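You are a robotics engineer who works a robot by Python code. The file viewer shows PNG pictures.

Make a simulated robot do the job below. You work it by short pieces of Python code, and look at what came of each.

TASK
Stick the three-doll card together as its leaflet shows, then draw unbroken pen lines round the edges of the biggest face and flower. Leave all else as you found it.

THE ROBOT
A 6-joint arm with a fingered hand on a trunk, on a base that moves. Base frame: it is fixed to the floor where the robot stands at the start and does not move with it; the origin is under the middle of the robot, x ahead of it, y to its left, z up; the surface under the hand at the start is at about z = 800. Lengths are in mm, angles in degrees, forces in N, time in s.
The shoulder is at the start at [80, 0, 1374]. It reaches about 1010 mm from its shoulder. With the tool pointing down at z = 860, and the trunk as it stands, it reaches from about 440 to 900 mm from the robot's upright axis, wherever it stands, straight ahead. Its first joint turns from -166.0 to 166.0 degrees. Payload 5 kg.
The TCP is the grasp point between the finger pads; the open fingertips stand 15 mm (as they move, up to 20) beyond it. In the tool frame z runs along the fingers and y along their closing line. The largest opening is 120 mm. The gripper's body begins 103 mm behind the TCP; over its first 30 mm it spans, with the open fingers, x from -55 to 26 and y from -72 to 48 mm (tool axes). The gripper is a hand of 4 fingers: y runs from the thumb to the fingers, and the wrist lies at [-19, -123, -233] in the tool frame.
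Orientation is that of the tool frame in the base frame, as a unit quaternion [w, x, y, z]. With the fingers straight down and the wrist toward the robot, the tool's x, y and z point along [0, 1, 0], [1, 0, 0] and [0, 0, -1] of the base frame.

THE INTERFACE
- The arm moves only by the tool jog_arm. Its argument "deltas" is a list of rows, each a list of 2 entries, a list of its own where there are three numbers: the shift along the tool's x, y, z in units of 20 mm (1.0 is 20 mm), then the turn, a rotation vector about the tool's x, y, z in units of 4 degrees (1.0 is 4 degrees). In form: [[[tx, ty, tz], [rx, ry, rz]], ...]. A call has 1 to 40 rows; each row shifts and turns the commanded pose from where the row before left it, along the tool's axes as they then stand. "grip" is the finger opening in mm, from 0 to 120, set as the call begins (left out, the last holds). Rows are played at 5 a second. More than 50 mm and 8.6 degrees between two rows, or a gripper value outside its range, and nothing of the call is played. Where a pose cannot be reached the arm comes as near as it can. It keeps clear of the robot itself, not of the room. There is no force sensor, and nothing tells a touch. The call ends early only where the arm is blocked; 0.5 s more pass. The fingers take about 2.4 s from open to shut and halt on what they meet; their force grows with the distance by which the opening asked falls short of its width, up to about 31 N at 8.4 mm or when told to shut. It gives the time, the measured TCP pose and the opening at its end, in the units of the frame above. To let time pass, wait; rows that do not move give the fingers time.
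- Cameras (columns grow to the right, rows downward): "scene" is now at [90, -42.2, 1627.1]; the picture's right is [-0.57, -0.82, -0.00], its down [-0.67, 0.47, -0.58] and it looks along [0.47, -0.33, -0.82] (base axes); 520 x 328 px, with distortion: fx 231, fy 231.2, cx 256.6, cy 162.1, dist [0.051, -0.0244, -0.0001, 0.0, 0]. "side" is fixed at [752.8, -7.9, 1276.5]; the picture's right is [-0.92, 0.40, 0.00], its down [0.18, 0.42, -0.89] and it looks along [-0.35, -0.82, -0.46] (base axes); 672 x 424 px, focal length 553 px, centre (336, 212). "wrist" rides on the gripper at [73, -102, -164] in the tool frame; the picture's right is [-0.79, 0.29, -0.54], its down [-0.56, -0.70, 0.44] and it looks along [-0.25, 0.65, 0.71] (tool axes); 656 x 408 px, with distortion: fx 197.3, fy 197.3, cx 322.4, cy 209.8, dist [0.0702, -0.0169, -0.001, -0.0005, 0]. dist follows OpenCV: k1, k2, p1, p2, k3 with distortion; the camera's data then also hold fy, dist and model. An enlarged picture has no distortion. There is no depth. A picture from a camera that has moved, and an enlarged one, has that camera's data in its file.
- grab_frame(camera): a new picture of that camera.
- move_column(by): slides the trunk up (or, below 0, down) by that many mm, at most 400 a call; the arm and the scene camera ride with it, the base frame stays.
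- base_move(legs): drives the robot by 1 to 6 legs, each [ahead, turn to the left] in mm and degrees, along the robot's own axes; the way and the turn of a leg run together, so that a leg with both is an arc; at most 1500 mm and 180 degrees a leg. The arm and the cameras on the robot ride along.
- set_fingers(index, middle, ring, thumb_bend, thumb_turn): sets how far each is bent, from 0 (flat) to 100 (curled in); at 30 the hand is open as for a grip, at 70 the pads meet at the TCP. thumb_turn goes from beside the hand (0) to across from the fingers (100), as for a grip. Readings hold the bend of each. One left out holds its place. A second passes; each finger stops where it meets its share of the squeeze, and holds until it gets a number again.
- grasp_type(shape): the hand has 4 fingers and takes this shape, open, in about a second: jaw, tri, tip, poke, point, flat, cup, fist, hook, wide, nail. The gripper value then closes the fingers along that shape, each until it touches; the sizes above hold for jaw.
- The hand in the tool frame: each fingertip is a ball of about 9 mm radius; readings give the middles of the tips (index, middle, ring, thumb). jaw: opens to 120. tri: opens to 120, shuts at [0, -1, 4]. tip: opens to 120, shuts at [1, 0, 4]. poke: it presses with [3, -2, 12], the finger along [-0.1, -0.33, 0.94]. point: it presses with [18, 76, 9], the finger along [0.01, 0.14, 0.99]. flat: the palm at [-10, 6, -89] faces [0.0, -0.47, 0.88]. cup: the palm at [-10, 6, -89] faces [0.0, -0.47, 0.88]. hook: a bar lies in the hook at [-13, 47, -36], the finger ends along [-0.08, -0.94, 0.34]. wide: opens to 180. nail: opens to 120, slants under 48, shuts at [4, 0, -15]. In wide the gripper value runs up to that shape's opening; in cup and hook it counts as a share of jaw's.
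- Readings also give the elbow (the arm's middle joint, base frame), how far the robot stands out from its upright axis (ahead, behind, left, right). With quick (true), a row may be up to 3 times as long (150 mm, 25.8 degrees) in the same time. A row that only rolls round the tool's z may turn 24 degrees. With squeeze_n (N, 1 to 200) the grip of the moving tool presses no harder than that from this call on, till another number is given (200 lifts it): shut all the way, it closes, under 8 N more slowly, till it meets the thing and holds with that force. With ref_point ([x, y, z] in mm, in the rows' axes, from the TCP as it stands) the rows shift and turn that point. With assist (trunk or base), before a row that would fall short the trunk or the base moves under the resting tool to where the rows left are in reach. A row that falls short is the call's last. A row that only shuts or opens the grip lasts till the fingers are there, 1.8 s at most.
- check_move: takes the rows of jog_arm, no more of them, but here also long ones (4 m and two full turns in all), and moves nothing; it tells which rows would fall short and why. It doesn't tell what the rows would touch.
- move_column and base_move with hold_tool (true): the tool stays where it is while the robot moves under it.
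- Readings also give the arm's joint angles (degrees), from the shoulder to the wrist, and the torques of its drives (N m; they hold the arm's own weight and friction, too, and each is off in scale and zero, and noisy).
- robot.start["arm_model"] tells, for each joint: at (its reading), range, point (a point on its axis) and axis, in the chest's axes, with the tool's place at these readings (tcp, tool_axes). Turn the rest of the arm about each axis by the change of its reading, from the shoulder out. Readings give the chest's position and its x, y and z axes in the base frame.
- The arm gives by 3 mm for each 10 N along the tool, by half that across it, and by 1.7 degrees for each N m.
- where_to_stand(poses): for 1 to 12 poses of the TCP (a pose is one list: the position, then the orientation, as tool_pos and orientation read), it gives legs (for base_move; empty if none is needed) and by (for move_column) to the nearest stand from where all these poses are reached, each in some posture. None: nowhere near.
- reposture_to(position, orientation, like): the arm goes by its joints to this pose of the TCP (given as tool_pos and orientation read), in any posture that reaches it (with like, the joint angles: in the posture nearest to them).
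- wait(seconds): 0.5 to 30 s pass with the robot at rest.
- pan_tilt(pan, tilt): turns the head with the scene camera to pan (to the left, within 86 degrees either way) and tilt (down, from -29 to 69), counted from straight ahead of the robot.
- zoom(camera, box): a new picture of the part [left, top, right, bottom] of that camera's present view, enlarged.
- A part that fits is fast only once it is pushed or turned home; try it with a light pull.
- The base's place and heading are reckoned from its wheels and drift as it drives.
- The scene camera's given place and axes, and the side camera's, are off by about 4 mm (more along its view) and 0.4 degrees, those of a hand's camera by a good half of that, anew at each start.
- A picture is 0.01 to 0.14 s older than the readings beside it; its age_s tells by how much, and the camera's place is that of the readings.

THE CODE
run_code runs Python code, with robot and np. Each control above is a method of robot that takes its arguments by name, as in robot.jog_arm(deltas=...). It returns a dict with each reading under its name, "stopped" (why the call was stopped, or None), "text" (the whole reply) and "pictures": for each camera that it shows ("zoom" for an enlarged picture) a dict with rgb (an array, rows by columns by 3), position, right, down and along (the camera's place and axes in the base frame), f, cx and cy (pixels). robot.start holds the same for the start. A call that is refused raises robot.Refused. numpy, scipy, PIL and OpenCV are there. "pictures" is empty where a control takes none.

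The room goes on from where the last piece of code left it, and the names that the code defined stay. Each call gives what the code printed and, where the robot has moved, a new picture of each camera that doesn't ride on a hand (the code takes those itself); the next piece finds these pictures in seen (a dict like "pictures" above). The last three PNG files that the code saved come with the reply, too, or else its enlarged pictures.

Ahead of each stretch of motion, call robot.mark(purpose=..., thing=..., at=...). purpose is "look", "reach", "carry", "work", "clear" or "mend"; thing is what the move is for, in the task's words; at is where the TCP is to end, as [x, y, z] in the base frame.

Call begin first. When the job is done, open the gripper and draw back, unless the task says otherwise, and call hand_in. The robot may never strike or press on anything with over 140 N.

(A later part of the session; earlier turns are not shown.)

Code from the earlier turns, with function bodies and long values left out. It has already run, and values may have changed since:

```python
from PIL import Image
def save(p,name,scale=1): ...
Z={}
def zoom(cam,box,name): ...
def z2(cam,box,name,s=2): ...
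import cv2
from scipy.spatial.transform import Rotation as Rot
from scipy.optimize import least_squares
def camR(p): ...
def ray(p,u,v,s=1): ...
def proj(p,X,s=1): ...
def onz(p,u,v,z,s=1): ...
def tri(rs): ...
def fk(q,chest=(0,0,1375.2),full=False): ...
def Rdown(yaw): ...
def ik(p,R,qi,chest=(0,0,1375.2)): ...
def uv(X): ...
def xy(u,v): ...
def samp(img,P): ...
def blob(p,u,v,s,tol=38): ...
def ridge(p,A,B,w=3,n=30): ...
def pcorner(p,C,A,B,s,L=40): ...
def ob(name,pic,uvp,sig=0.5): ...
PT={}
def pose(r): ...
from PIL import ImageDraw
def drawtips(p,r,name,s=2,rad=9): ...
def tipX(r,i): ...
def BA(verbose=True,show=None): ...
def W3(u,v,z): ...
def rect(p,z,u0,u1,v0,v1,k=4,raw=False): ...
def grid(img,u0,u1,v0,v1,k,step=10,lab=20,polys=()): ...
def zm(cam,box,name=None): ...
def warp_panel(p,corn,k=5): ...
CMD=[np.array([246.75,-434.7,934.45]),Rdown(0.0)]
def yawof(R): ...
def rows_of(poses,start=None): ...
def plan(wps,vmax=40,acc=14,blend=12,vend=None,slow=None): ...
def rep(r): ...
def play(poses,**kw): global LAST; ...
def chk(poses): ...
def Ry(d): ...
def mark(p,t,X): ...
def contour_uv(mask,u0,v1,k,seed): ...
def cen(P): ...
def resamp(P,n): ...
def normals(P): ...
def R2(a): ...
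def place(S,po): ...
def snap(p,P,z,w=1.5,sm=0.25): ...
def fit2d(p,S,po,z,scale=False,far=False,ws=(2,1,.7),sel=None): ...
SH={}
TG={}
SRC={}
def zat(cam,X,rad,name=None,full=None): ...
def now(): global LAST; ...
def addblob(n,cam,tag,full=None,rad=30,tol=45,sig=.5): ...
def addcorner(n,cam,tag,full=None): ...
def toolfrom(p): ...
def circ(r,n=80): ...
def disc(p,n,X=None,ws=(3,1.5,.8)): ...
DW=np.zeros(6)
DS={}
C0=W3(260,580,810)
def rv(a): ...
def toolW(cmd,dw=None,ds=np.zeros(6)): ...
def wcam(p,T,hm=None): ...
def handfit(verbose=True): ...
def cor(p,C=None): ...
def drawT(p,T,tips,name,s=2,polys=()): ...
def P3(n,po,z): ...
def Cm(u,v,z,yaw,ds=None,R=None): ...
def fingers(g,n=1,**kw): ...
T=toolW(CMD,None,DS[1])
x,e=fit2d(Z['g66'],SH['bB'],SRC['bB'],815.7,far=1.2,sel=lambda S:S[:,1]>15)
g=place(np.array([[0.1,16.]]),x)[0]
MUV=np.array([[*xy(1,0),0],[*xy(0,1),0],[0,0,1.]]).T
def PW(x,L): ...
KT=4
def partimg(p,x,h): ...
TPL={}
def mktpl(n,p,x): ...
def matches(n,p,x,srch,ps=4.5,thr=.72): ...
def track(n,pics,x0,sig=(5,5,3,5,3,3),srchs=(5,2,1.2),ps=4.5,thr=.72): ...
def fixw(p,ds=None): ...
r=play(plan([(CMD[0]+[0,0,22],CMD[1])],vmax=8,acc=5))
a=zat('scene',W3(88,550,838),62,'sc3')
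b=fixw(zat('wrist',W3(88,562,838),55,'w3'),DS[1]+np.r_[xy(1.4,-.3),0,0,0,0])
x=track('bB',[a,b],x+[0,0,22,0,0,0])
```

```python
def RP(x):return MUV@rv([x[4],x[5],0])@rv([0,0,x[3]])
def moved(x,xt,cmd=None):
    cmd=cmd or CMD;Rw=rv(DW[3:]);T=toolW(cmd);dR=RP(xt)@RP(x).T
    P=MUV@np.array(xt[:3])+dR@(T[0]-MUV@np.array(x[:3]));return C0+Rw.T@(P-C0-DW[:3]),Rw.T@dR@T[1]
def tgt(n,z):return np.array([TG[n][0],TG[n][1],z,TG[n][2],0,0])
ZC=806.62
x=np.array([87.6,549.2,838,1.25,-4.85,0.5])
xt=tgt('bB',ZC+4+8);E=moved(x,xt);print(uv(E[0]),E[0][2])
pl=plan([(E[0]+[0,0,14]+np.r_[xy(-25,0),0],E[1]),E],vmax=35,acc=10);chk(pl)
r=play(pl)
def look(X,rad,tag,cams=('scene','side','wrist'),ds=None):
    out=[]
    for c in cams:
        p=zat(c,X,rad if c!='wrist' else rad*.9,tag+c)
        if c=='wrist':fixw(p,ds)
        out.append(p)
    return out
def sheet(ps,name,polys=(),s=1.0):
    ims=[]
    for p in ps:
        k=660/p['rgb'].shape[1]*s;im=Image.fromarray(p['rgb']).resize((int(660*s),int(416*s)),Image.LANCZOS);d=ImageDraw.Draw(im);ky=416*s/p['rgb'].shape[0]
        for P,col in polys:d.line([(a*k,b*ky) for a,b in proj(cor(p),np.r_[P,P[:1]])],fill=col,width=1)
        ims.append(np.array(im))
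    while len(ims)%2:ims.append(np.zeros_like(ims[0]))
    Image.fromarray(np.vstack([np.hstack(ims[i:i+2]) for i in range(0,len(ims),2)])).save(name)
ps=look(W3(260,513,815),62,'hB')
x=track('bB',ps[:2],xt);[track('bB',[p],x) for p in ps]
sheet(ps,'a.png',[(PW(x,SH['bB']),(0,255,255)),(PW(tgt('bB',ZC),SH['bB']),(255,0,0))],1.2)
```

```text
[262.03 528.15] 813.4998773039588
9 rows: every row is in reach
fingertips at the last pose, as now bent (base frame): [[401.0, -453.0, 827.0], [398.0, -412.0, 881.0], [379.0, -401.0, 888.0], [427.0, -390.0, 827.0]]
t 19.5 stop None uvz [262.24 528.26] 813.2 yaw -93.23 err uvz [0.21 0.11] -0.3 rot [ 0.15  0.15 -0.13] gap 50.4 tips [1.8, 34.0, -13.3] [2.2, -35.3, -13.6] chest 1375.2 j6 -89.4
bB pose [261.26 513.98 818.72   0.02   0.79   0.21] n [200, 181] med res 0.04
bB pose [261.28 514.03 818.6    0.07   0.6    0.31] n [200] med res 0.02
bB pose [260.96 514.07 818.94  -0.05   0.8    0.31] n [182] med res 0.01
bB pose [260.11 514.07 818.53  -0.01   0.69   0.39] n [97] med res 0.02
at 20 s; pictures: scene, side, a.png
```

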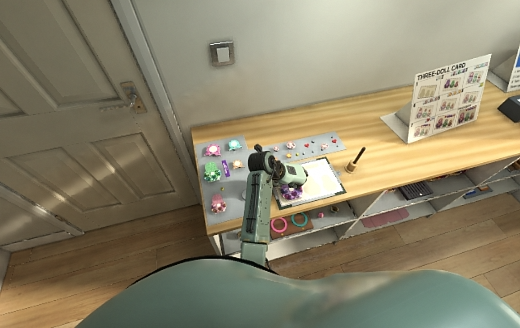

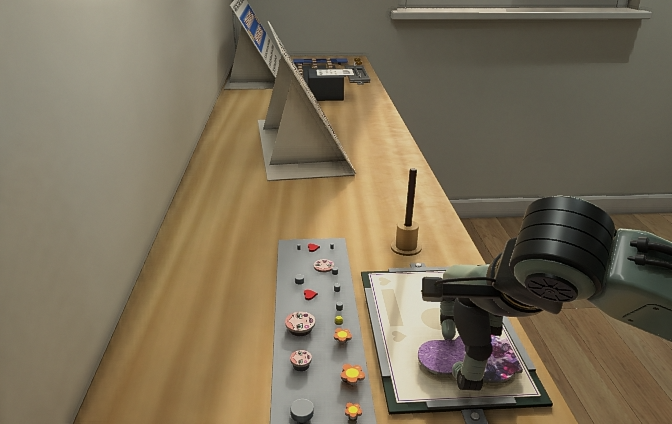

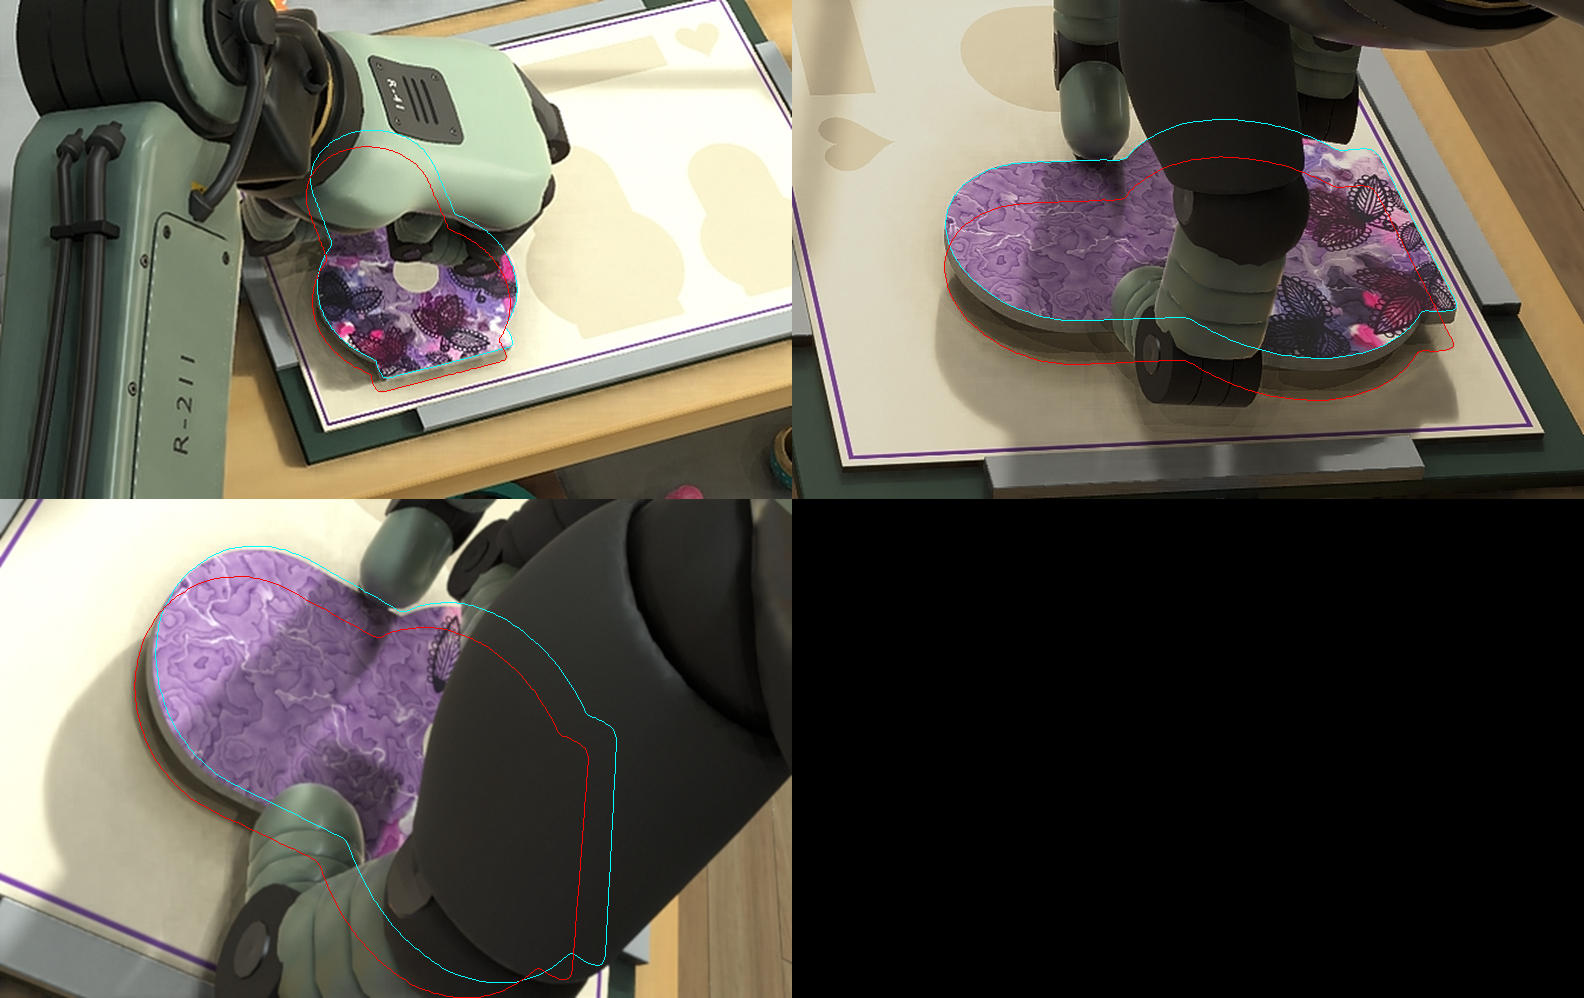

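```python
E=moved(x,tgt('bB',ZC+4));r=play(plan([(E[0]+[0,0,3],E[1]),(E[0]+[0,0,-1],E[1])],vmax=3,acc=2,blend=2))
print(r['joint torques'])
ps=look(W3(260,513,810),62,'hB')
x=track('bB',ps[:2],tgt('bB',ZC+4));print(x-tgt('bB',ZC+4))
sheet(ps,'a.png',[(PW(tgt('bB',ZC),SH['bB']),(255,0,0))],1.2)
```

```text
t 20.7 stop None uvz [260.42 529.21] 805.2 yaw -93.24 err uvz [-0.39  1.59] 1.01 rot [-0.14 -0.04 -0.12] gap 50.7 tips [1.8, 34.0, -13.3] [2.2, -35.3, -13.6] chest 1375.2 j6 -88.6
[0.97, 19.64, -0.14, 10.66, -1.19, 0.4, -0.04]
bB pose [259.95 513.61 810.55   0.02   0.05  -0.02] n [207, 187] med res 0.04
[-0.04  0.1  -0.07  0.02  0.05 -0.02]
at 21 s; pictures: scene, side, a.png
```

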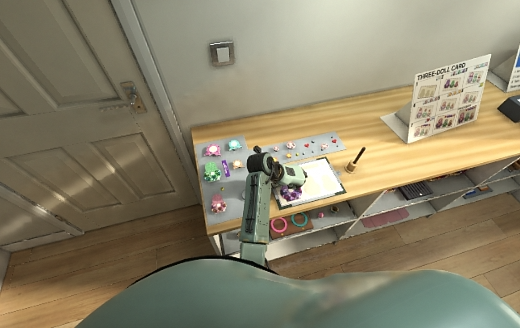

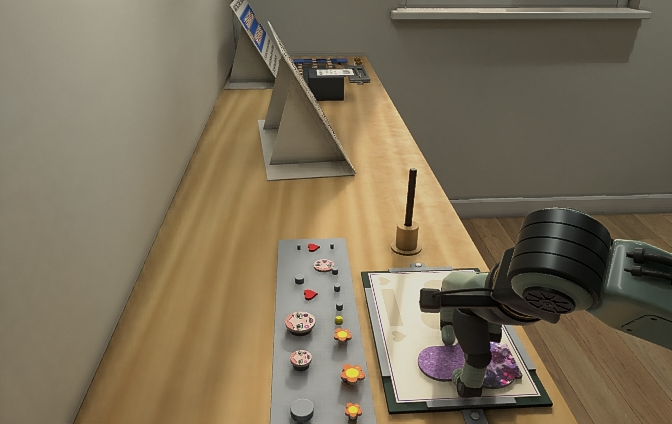

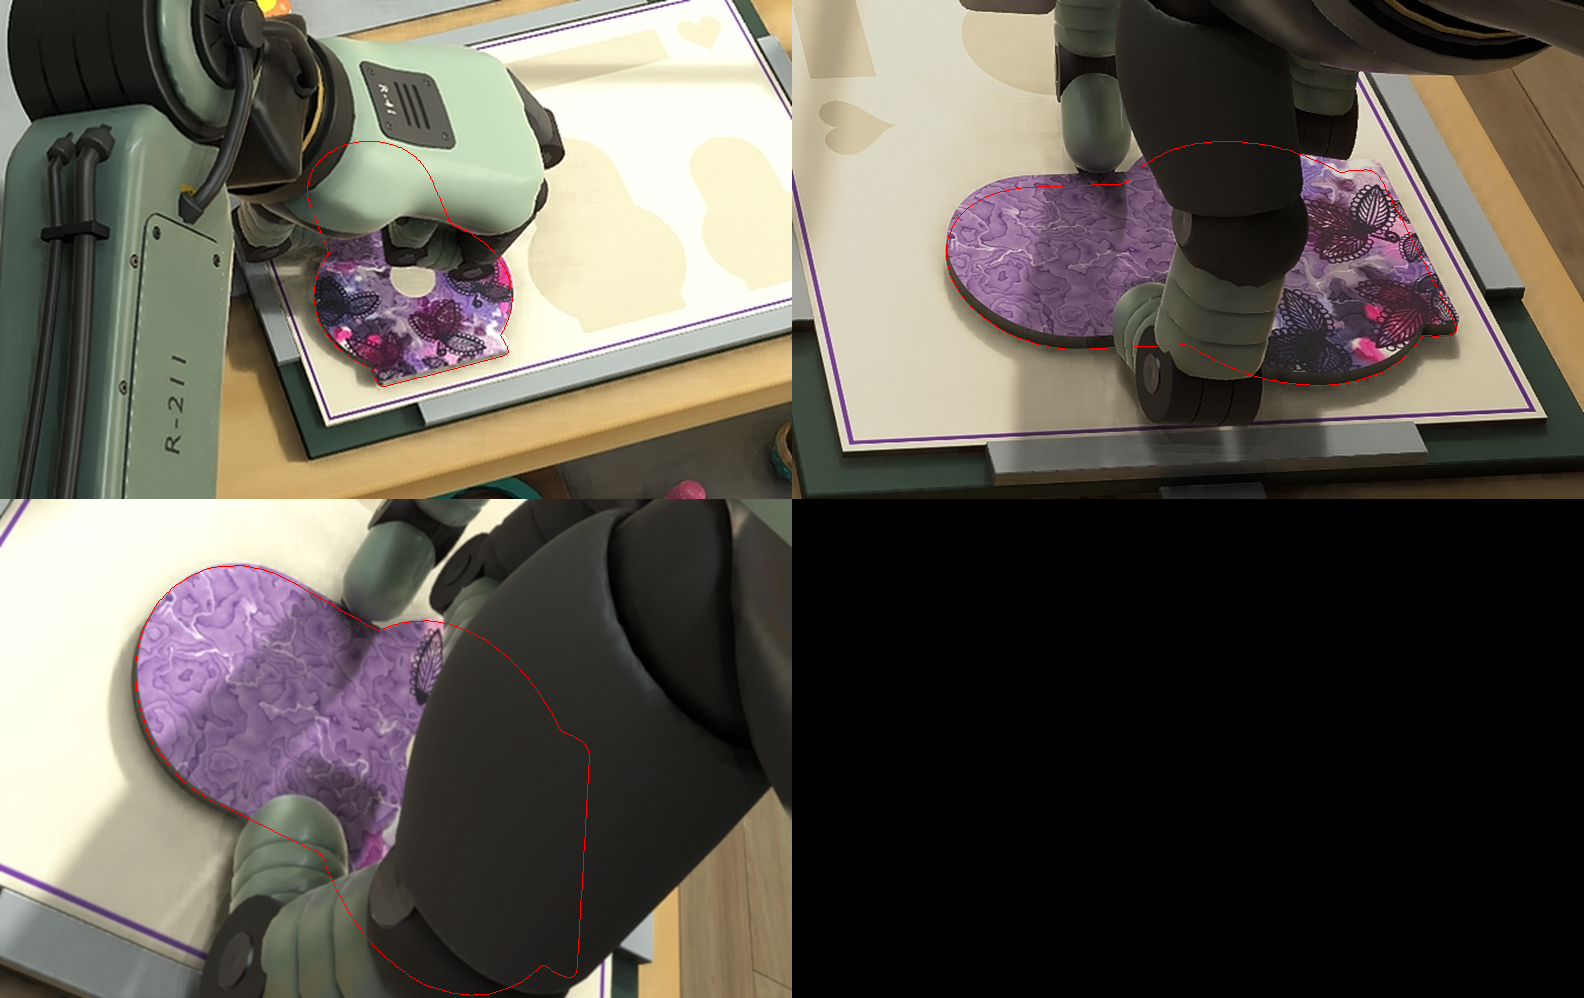

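```python
mark('work','big doll body',CMD[0]+[0,0,-4])
P0=E[0].copy();R0=E[1]
r=play([(P0+[0,0,-2.5],R0),(P0+[0,0,-4],R0),(P0+[0,0,-5],R0),(P0+[0,0,-5],R0),(P0+[0,0,-5],R0)]);print(r['joint torques'])
ps=look(W3(260,513,810),62,'hB',('scene','side'));x=track('bB',ps,tgt('bB',ZC+4));print(x-tgt('bB',ZC+4))
r=play([(P0+[0,0,-2.5],R0),(P0+[0,0,0],R0),(P0+[0,0,1.5],R0)]);print(r['joint torques'])
ps=look(W3(260,513,810),62,'hB');x=track('bB',ps[:2],tgt('bB',ZC+4));print(x-tgt('bB',ZC+4))
sheet(ps,'a.png',[(PW(tgt('bB',ZC),SH['bB']),(255,0,0)),(np.array([PT[k] for k in('cTL','cTR','cBR','cBL')]),(0,255,0))],1.2)
```

```text
t 21.8 stop None uvz [261.13 528.72] 804.9 yaw -93.13 err uvz [0.31 1.1 ] 4.71 rot [-0.17 -0.15 -0.01] gap 50.2 tips [2.7, 33.6, -13.0] [1.9, -35.5, -15.3] chest 1372.8 j6 -88.3
[0.16, 15.36, -0.64, 7.34, -0.84, -0.11, -0.18]
bB pose [260.1  513.67 810.44   0.02   0.01   0.03] n [198, 184] med res 0.03
[ 0.11  0.17 -0.18  0.03  0.01  0.03]
t 22.7 stop None uvz [260.11 529.21] 806.1 yaw -93.24 err uvz [-0.71  1.59] -0.59 rot [-0.03 -0.06 -0.12] gap 50.0 tips [2.1, 33.6, -13.5] [1.9, -35.5, -15.3] chest 1374.0 j6 -88.9
[0.72, 22.03, 0.19, 10.96, -1.62, 0.4, -0.04]
bB pose [259.52 513.66 812.26  -0.03  -0.83   0.11] n [202, 184] med res 0.03
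[-0.47  0.15  1.64 -0.02 -0.83  0.11]
at 23 s; pictures: scene, side, a.png
```

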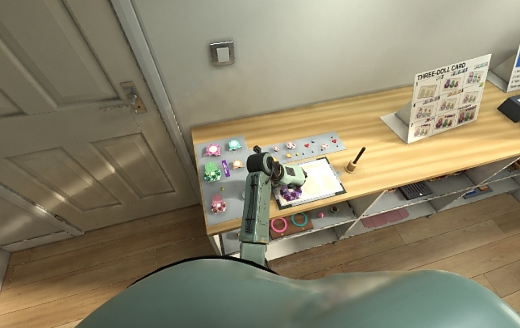

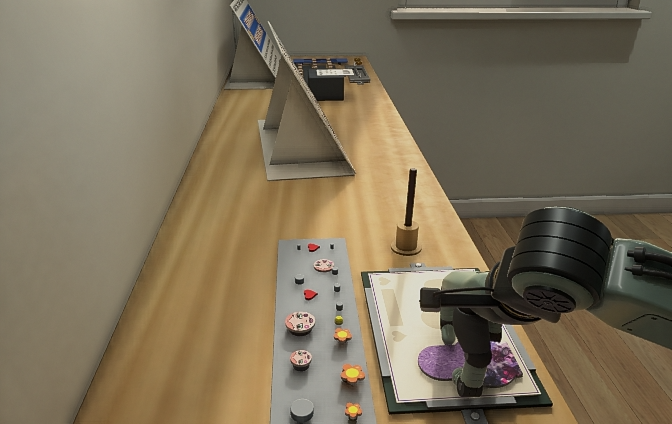

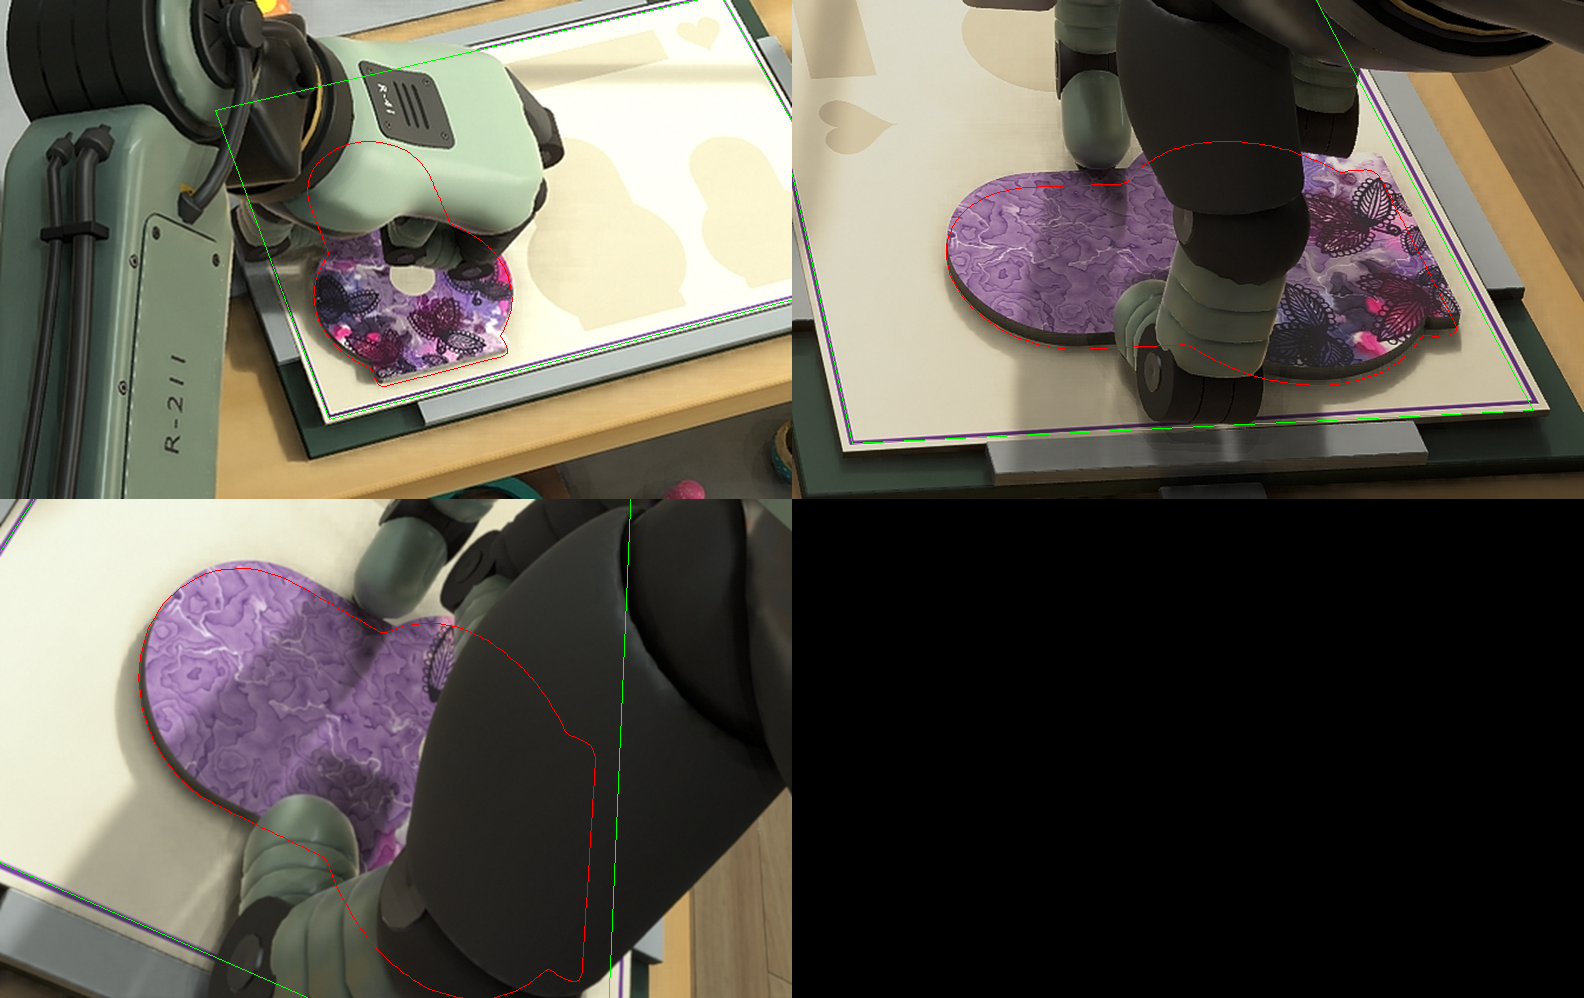

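```python
r=play([(P0+[0,0,0.3],R0),(P0+[0,0,-0.6],R0)])
CC=np.array([332.9,526.2]);FR=np.array([uv(PT[k]) for k in('cTL','cTR','cBR','cBL')])-CC
def card(pics,x0=None,w=2.5,flat=False,verbose=True):
    x=np.array([*CC,ZC,0,0,0.]) if x0 is None else np.array(x0,float);x0=x.copy()
    L=[];N=[]
    for i in range(4):
        A,B=FR[i],FR[(i+1)%4];d=(B-A)/np.linalg.norm(B-A)
        for t in np.arange(4,np.linalg.norm(B-A)-3,2.):L.append(A+d*t);N.append([-d[1],d[0]])
    L=np.array(L);N=np.array(N)
    for ww in(w,1.8):
        ts=np.arange(-ww-.5,ww+.51,.1);M=[]
        for p in pics:
            c=cor(p);pix=proj(c,PW(x,L[:,None]+ts[None,:,None]*N[:,None]));H,Wd=p['rgb'].shape[:2]
            ok=((pix[...,0]>2)&(pix[...,0]<Wd-2)&(pix[...,1]>2)&(pix[...,1]<H-2)).all(1)
            col=samp(p['rgb'],pix);g=((col[...,0]+col[...,2])/2-col[...,1])/(col.mean(-1).max(1,keepdims=True)+10);g=g-np.percentile(g,20,axis=1,keepdims=True)
            pk=g.max(1);ok&=(pk>0.06)&(col.mean(-1).max(1)>70)&(np.abs(ts[g.argmax(1)])<ww);gg=np.clip(g-.4*pk[:,None],0,None);d=(gg*ts).sum(1)/(gg.sum(1)+1e-9)
            M.append((c,L[ok],N[ok],proj(c,PW(x,L[ok]+d[ok,None]*N[ok]))))
        def f(y):
            r=[(y-x0)/np.array([3,3,.01 if flat else 3,2,.002 if flat else 2,.002 if flat else 2])*.3];Rm=RP(y);o=MUV@y[:3]
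            for c,l,n,wp in M:
                if not len(l):continue
                D=np.c_[(wp[:,0]-c['cx'])/c['f'],(wp[:,1]-c['cy'])/c['f'],np.ones(len(l))]@camR(c)@Rm;O=(c['position']-o)@Rm;Q=O+D*(-O[2]/D[:,2:3])
                r.append(np.sum((Q[:,:2]-l)*n,1))
            return np.concatenate(r)
        s=least_squares(f,x,loss='soft_l1',f_scale=.2);x=s.x
    if verbose:print('card d',x-np.r_[CC,ZC,0,0,0],'n',[len(m[1]) for m in M],'res',np.median(np.abs(s.fun[6:])).round(2))
    return x
def cardpics():return [zm('side',[355,262,565,424]),zm('scene',[262,150,356,212])]
card([Z['c1'],Z['c2']]);card([Z['hBside'],Z['hBscene']]);xc=card(cardpics())
def zgrip(top,h=7.5):return top+h-15
GP={'bM':(0,14.0),'bS':(0,12.5)}
def grasp_pose(n,x,gp,h=7.5,dyaw=-90,tx=2.5):
    """tool pose (as commanded) for part pose x; gp in part frame"""
    X=PW([x[0],x[1],x[2],x[3],0,0],gp);R=Ry(dyaw+x[3]);X=X-R@np.array([tx,0,0]);u,v=uv(X);return Cm(u,v,zgrip(x[2],h),0,R=R)
xs=np.array([*SRC['bM'][:2],815.7,SRC['bM'][2],0,0]);G=grasp_pose('bM',xs,GP['bM'])
mark('clear','big doll body',P0+[0,0,25])
pl=[(P0+[0,0,0],R0),(P0+[0,0,2],R0),(P0+[0,0,7],R0),(P0+[0,0,16],R0)]
sv=list(CMD);CMD[:]=pl[-1];pl2=plan([(P0+[0,0,32],R0),(G[0]+[0,0,30],G[1]),(G[0]+[0,0,14],G[1])],blend=12);CMD[:]=sv
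chk(pl+pl2)
```

```text
t 23.2 stop None uvz [260.83 529.57] 805.0 yaw -93.24 err uvz [0.01 1.95] 0.41 rot [-0.01  0.05 -0.12] gap 50.0 tips [2.1, 33.6, -13.5] [1.9, -35.5, -15.3] chest 1374.1 j6 -88.7
card d [ 0.07 -0.   -0.06  0.    0.   -0.  ] n [344, 333] res 0.04
card d [-0.28  0.14  1.36 -0.02 -0.87  0.11] n [161, 219] res 0.04
card d [ 0.03  0.21  0.41 -0.04 -0.38 -0.01] n [289, 300] res 0.07
16 rows: every row is in reach
fingertips at the last pose, as now bent (base frame): [[642.0, -232.0, 834.0], [641.0, -192.0, 890.0], [622.0, -183.0, 899.0], [664.0, -167.0, 836.0]]
at 23 s; pictures: scene, side, 127_zoom.png, 128_zoom.png
```

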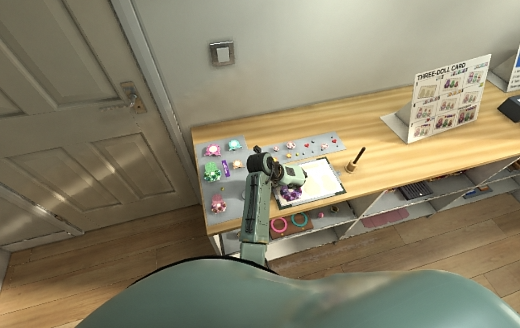

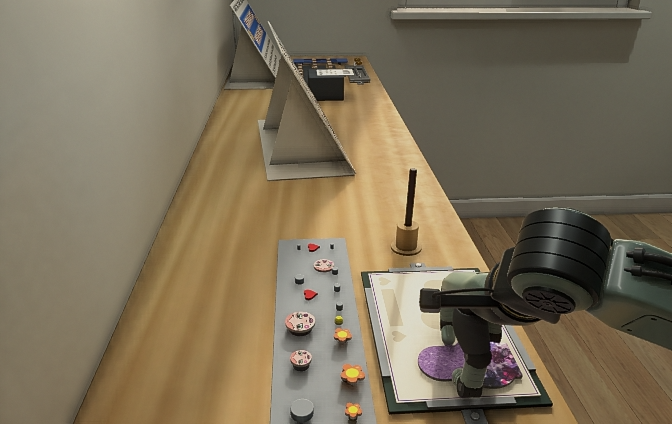

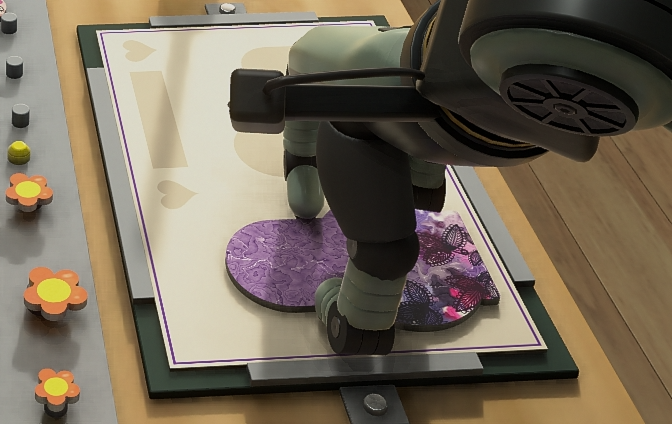

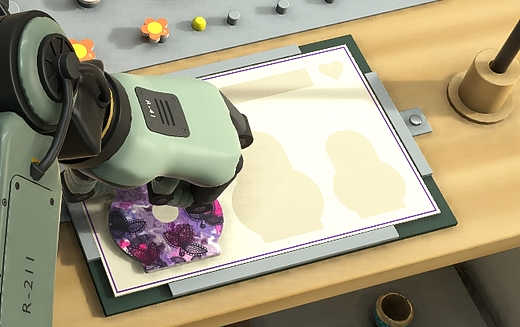

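```python
mark('reach','middle doll body',G[0])
r=play(pl+pl2,grip=55)
xc=card(cardpics());ps=look(W3(260,513,810),62,'hB',('scene','side'));XP={};XP['bB']=track('bB',ps,tgt('bB',ZC+4));print(XP['bB']-tgt('bB',ZC+4))
b=fixw(zat('wrist',PW(xs,(0,10)),48,'wM'));x=track('bM',[b],xs);print(x-xs)
a=zat('scene',PW(xs,(0,0)),55);track('bM',[a],xs)
sheet([b,a],'a.png',[(PW(x,SH['bM']),(255,0,0))],1.2)
```

```text
t 27.3 stop None uvz [-28.09 681.41] 819.1 yaw -89.93 err uvz [-1.45  2.13] -2.04 rot [ 0.07 -0.19 -0.22] gap 54.5 tips [2.5, 36.1, -9.5] [0.6, -38.4, -11.5] chest 1374.1 j6 -101.9
card d [-0.46  0.08 -0.02 -0.02 -0.02 -0.01] n [364, 402] res 0.06
bB pose [259.33 513.48 810.49  -0.04   0.09   0.12] n [468, 470] med res 0.02
[-0.66 -0.02 -0.13 -0.03  0.09  0.12]
bM pose [-26.57 669.46 817.43   0.19  -0.44   0.45] n [101] med res 0.02
[ 0.95 -0.04  1.73  0.03 -0.44  0.45]
bM pose [-27.64 668.94 816.03   0.17  -0.2    0.09] n [151] med res 0.02
at 27 s; pictures: scene, side, a.png
```

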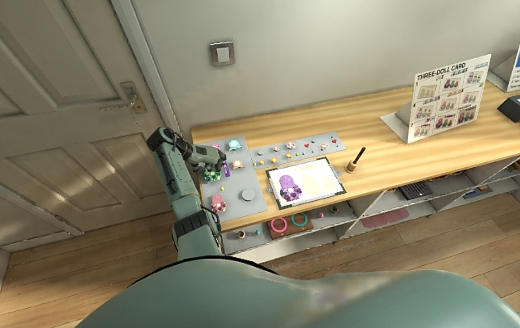

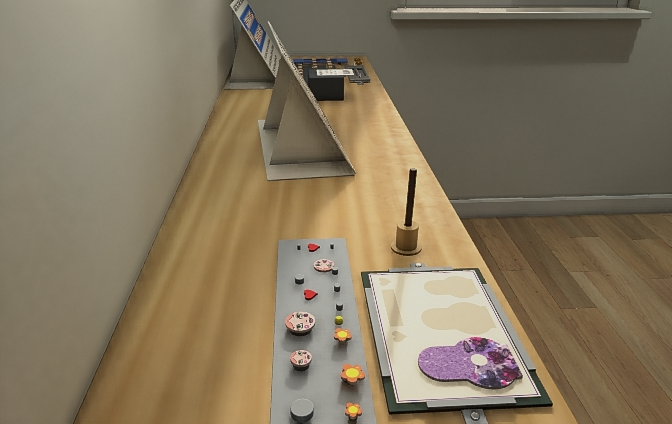

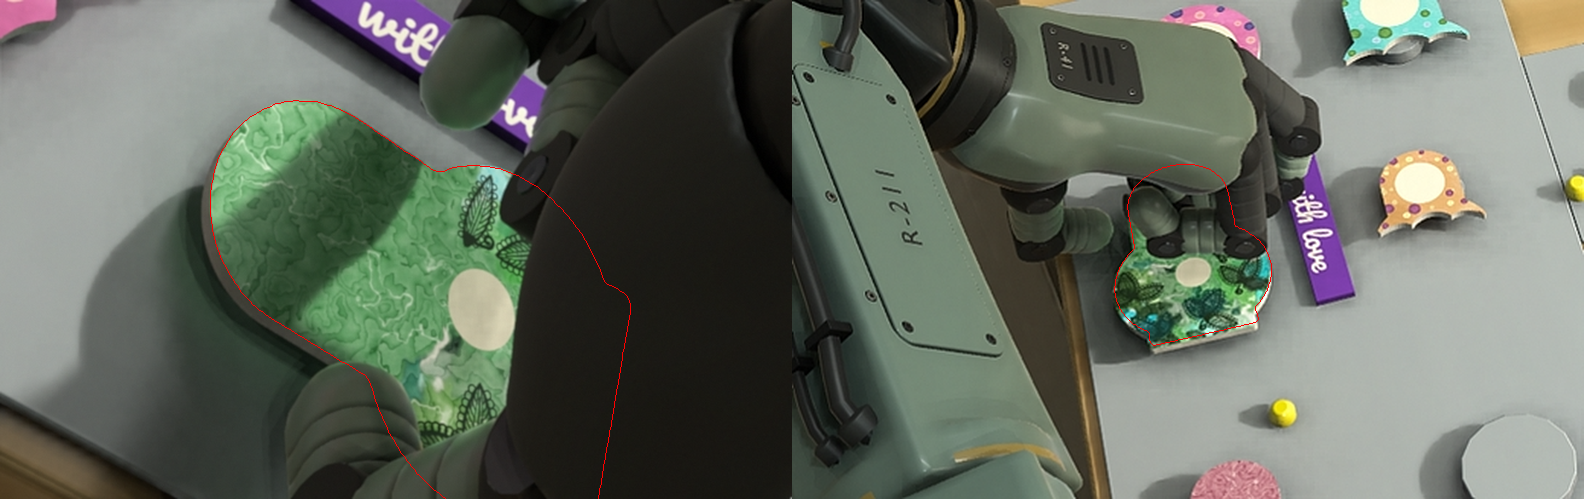

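```python
G=grasp_pose('bM',x,GP['bM'],h=7.6)
r=play(plan([G],vmax=6,acc=3),grip=48)
b=fixw(zat('wrist',PW(xs,(0,10)),48,'wM'));x=track('bM',[b],x);print('top - tcp',x[2]-toolW(CMD)[0][2])
r=fingers(0,squeeze_n=8)
b2=fixw(zat('wrist',PW(xs,(0,10)),48,'wM'));xh=track('bM',[b2],x)
a=zat('scene',PW(xs,(0,0)),55);track('bM',[a],xs)
sheet([b,b2,a],'a.png',[],1.2)
```

```text
t 28.5 stop None uvz [-27.53 679.8 ] 808.5 yaw -89.93 err uvz [-1.83  0.56] -0.47 rot [ 0.07 -0.19 -0.25] gap 46.6 tips [1.8, 31.7, -14.1] [2.2, -32.5, -16.1] chest 1374.1 j6 -100.3
bM pose [-27.16 669.81 816.3    0.26  -0.56   0.42] n [44] med res 0.02
top - tcp 6.269937252320801
t 29.8 stop None uvz [-25.18 679.14] 809.8 yaw -89.81 err uvz [ 0.52 -0.1 ] 0.83 rot [ 0.17 -0.33 -0.13] gap 38.7 tips [2.4, 29.8, -13.2] [2.6, -30.4, -16.2] chest 1374.1 j6 -100.4
bM pose [-27.19 670.27 816.1    0.27  -0.55   0.17] n [34] med res 0.02
bM pose [-27.87 668.73 816.06   0.2   -0.36   0.09] n [123] med res 0.03
at 30 s; pictures: scene, side, a.png
```

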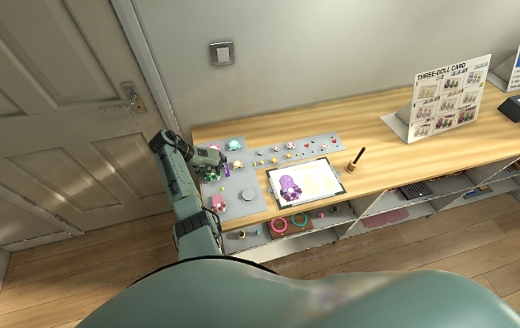

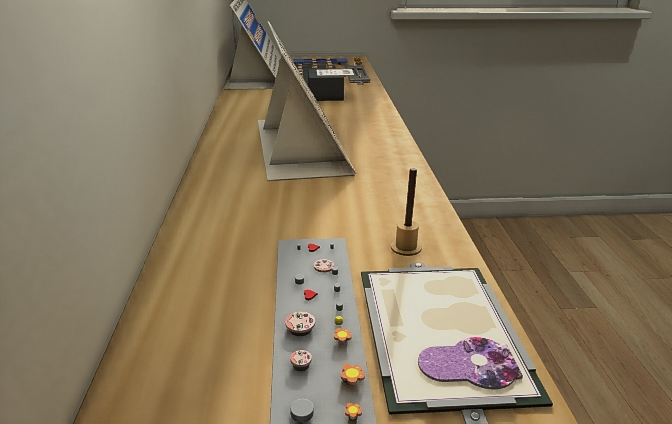

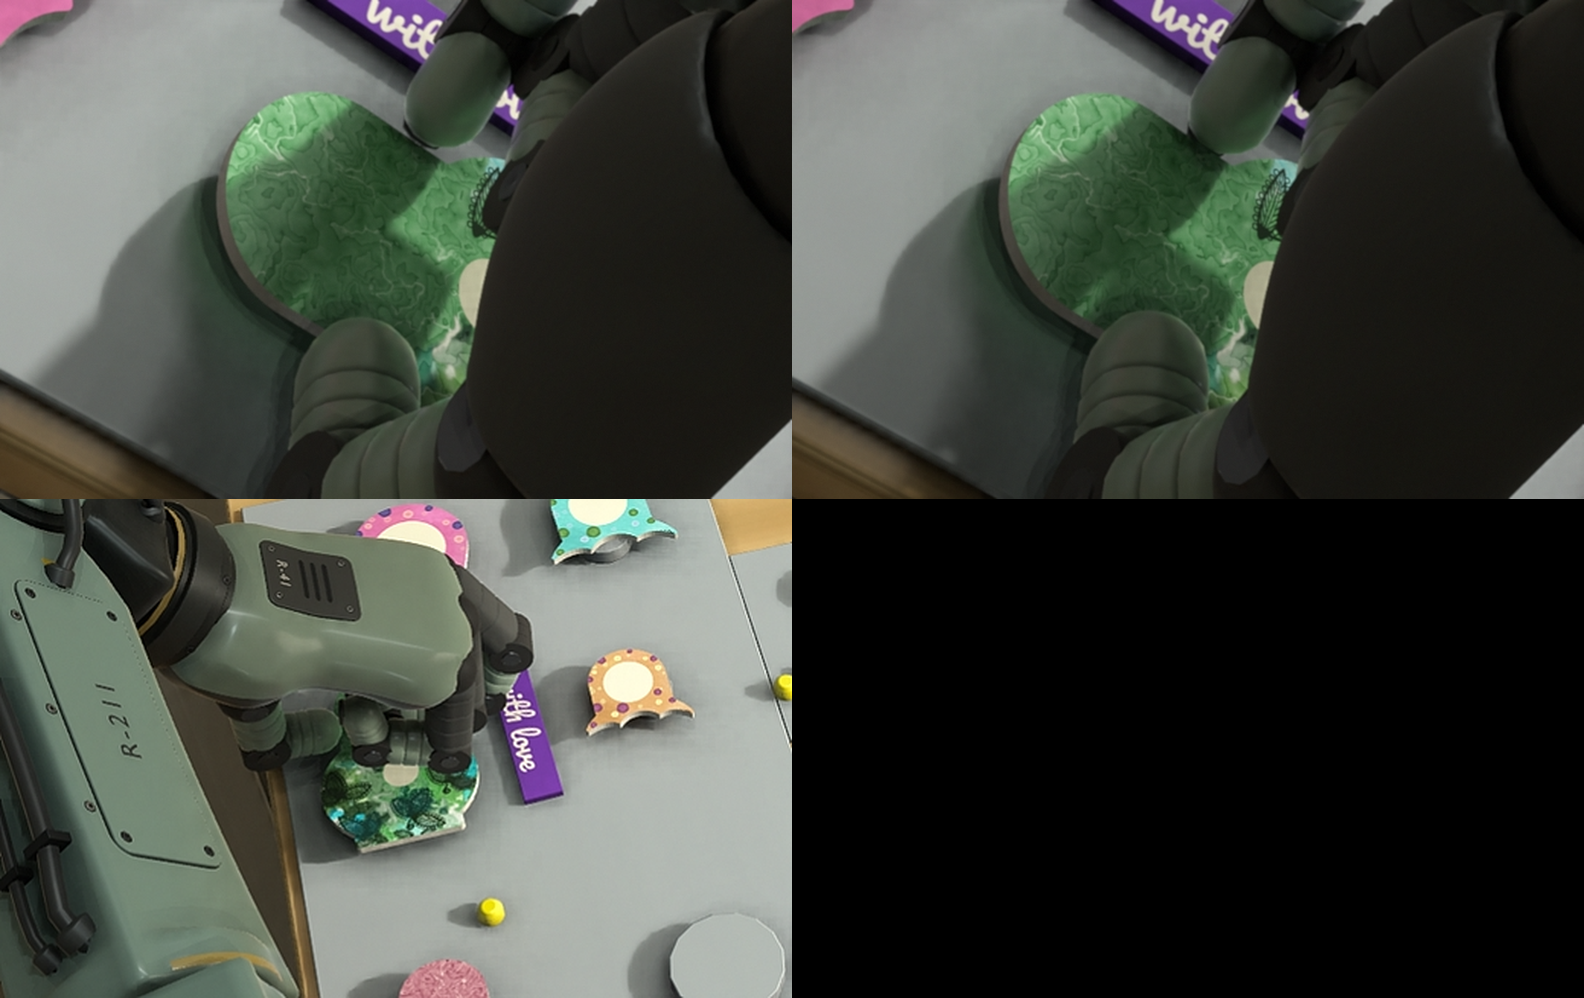

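```python
def oncard(po,z,xc):
    """card-print pose -> present map pose"""
    q=R2(xc[3])@(np.array(po[:2])-CC)+xc[:2];return np.array([q[0],q[1],z,po[2]+xc[3],0,0])
xt=oncard(TG['bM'],ZC+4,xc)
mark('carry','middle doll body',moved(xh,xt)[0])
r=play(plan([(CMD[0]+[0,0,20],CMD[1])],vmax=8,acc=5))
b=fixw(zat('wrist',PW(xh+[0,0,20,0,0,0],(0,10)),48,'wM'));x=track('bM',[b],xh+[0,0,20,0,0,0])
assert r['finger_gap']>36 and abs(x[2]-xh[2]-20)<2.5
E=moved(x,xt+[0,0,7,0,0,0])
r=play(plan([(CMD[0]+[0,0,8]+np.r_[xy(25,-10),0],CMD[1]),(E[0]+[0,0,22]+np.r_[xy(-15,0),0],E[1]),E],vmax=38,acc=10))
ps=look(PW(xt,(0,0)),52,'h');x=track('bM',ps[:2],xt+[0,0,7,0,0,0]);[track('bM',[p],x) for p in ps];print(x-xt)
sheet(ps,'a.png',[(PW(x,SH['bM']),(0,255,255)),(PW(xt-[0,0,4,0,0,0],SH['bM']),(255,0,0))],1.2)
```

```text
t 31.1 stop None uvz [-26.7  681.05] 827.8 yaw -89.7 err uvz [-0.99  1.81] -1.17 rot [-0.06 -0.29 -0.02] gap 38.7 tips [2.4, 29.8, -13.2] [2.6, -30.4, -16.2] chest 1374.1 j6 -102.8
bM pose [-27.09 670.4  836.12   0.22  -0.1    0.42] n [35] med res 0.02
t 34.6 stop None uvz [349.05 513.95] 811.4 yaw -89.7 err uvz [-0.26  1.82] -0.19 rot [ 0.16 -0.18  0.28] gap 38.6 tips [2.4, 29.8, -13.2] [2.4, -30.0, -16.2] chest 1374.1 j6 -84.2
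bM pose [348.17 502.42 817.43   0.3    2.23  -0.3 ] n [144, 80] med res 0.07
bM pose [348.57 502.86 816.63   0.29   2.25  -0.24] n [144] med res 0.02
bM pose [347.9  502.4  817.47   0.12   2.3   -0.17] n [80] med res 0.01
bM pose [347.63 502.43 817.1   -0.05   1.99  -0.21] n [64] med res 0.02
[ 0.77 -0.    6.81  0.38  2.23 -0.3 ]
at 35 s; pictures: scene, side, a.png
```

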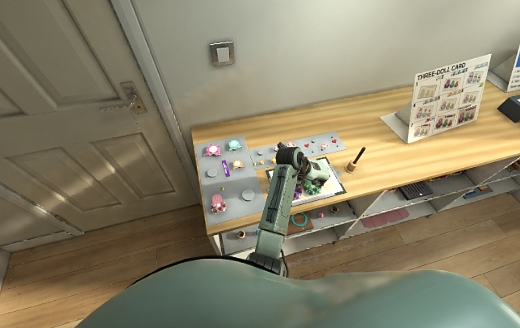

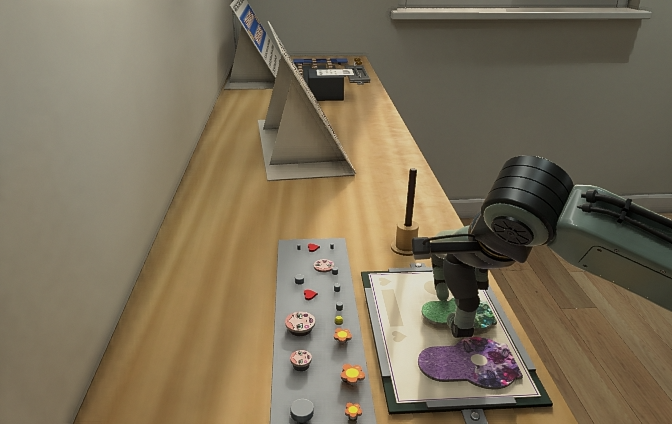

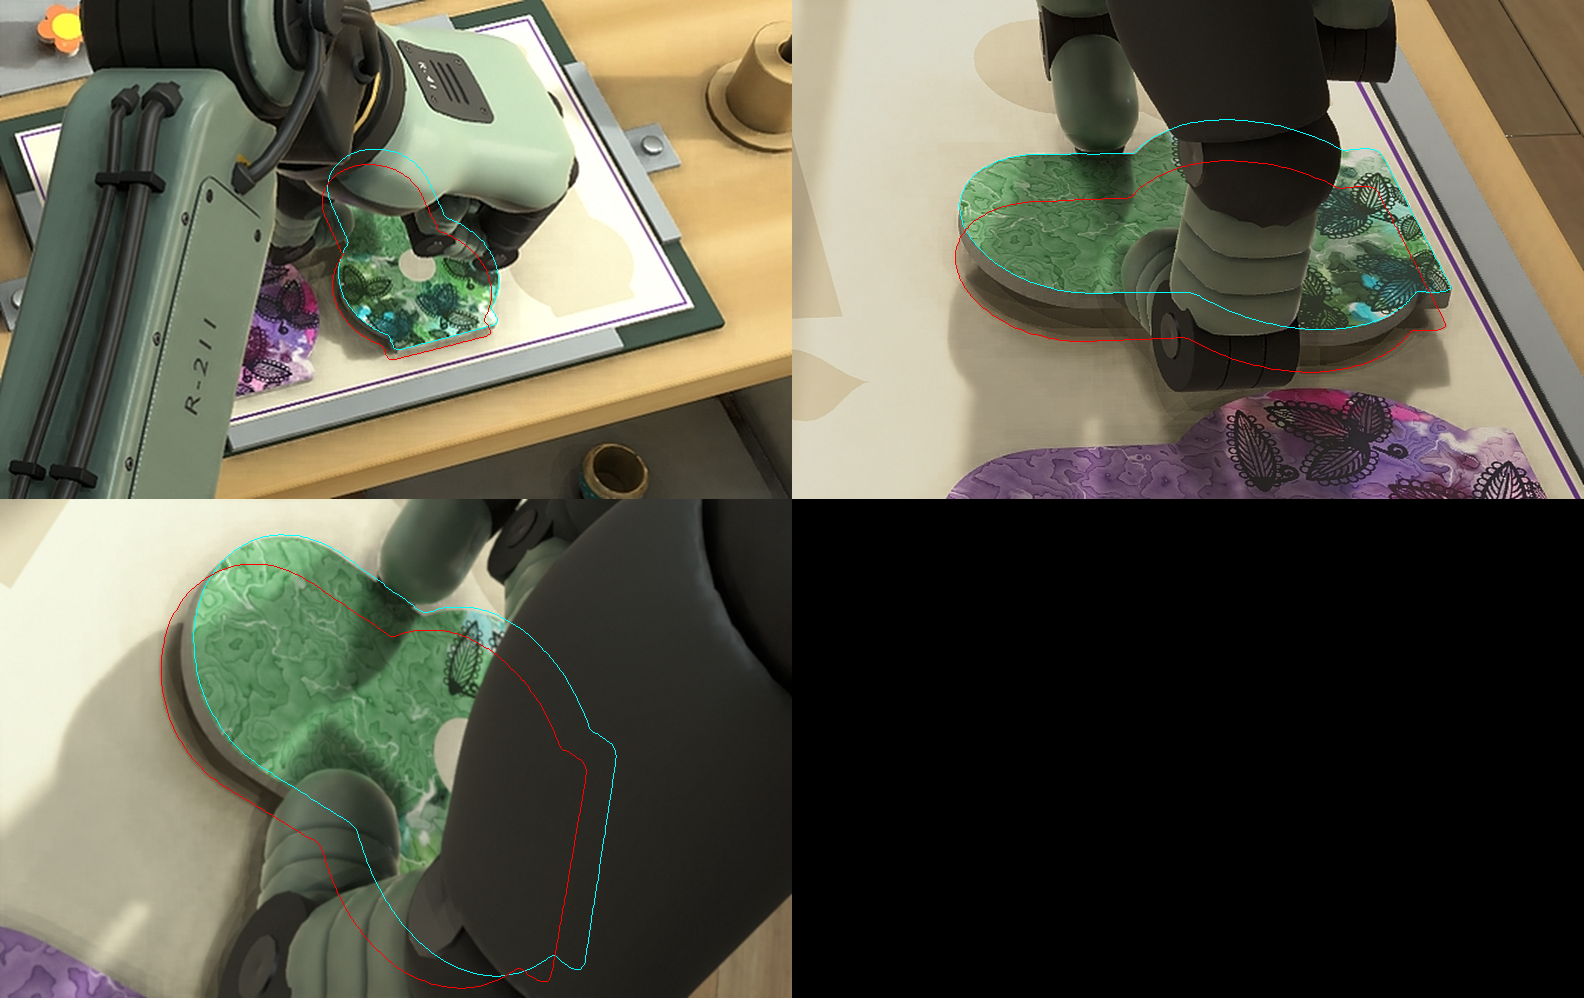

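```python
def setdown(n,thing,x,xt,press=4.5,pull=1.3):
    global P0,R0
    E=moved(x,xt);P0,R0=E[0].copy(),E[1]
    pl=plan([(P0+[0,0,2.5],R0),(P0+[0,0,-0.5],R0)],vmax=3,acc=2,blend=2)
    pl+=[(P0+[0,0,-d],R0) for d in(press*.45,press*.8,press,press,press)]
    r=play(pl);print('torque',r['joint torques'])
    mark('work',thing,P0)
    if pull:r=play([(P0+[0,0,d],R0) for d in(-press*.5,0,pull)]);print('torque',r['joint torques'])
setdown('bM','middle doll body',x,xt)
ps=look(PW(xt,(0,0)),52,'h');x=track('bM',ps[:2],xt);print(x-xt)
xc2=card(cardpics())
def rel(x,xb):
    """pose of x in the frame of xb"""
    Rb=RP(xb);d=Rb.T@(MUV@(np.array(x[:3])-np.array(xb[:3])));a=np.degrees(Rot.from_matrix(Rb.T@RP(x)).as_rotvec());return np.r_[d,a[2],a[0],a[1]]
print('on card',rel(x,xc2),'want',TG['bM'][:2]-CC)
sheet(ps,'a.png',[(PW(xt-[0,0,4,0,0,0],SH['bM']),(255,0,0))],1.2)
```

```text
t 36.6 stop None uvz [350.27 515.01] 802.6 yaw -90.03 err uvz [1.66 3.1 ] 2.73 rot [-0.17 -0.21  0.32] gap 39.4 tips [4.0, 29.5, -15.9] [3.4, -30.0, -16.7] chest 1374.7 j6 -84.3
torque [0.28, 21.34, -0.56, 7.69, -0.58, 0.4, 0.08]
t 37.5 stop None uvz [348.43 512.99] 804.6 yaw -90.03 err uvz [-0.18  1.08] -1.07 rot [-0.04 -0.11  0.32] gap 39.2 tips [3.3, 28.1, -14.8] [2.8, -29.7, -15.9] chest 1374.6 j6 -85.1
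torque [0.75, 25.21, -0.04, 9.77, -1.38, 0.42, 0.0]
bM pose [347.48 502.   813.31   0.08  -2.05   0.29] n [142, 77] med res 0.05
[ 0.08 -0.43  2.69  0.16 -2.05  0.29]
card d [-0.32  0.41 -0.13  0.03 -0.03 -0.02] n [320, 217] res 0.05
on card [ 14.89 -24.62   6.8    0.05  -2.01   0.32] want [ 14.97 -23.85]
at 38 s; pictures: scene, side, a.png
```

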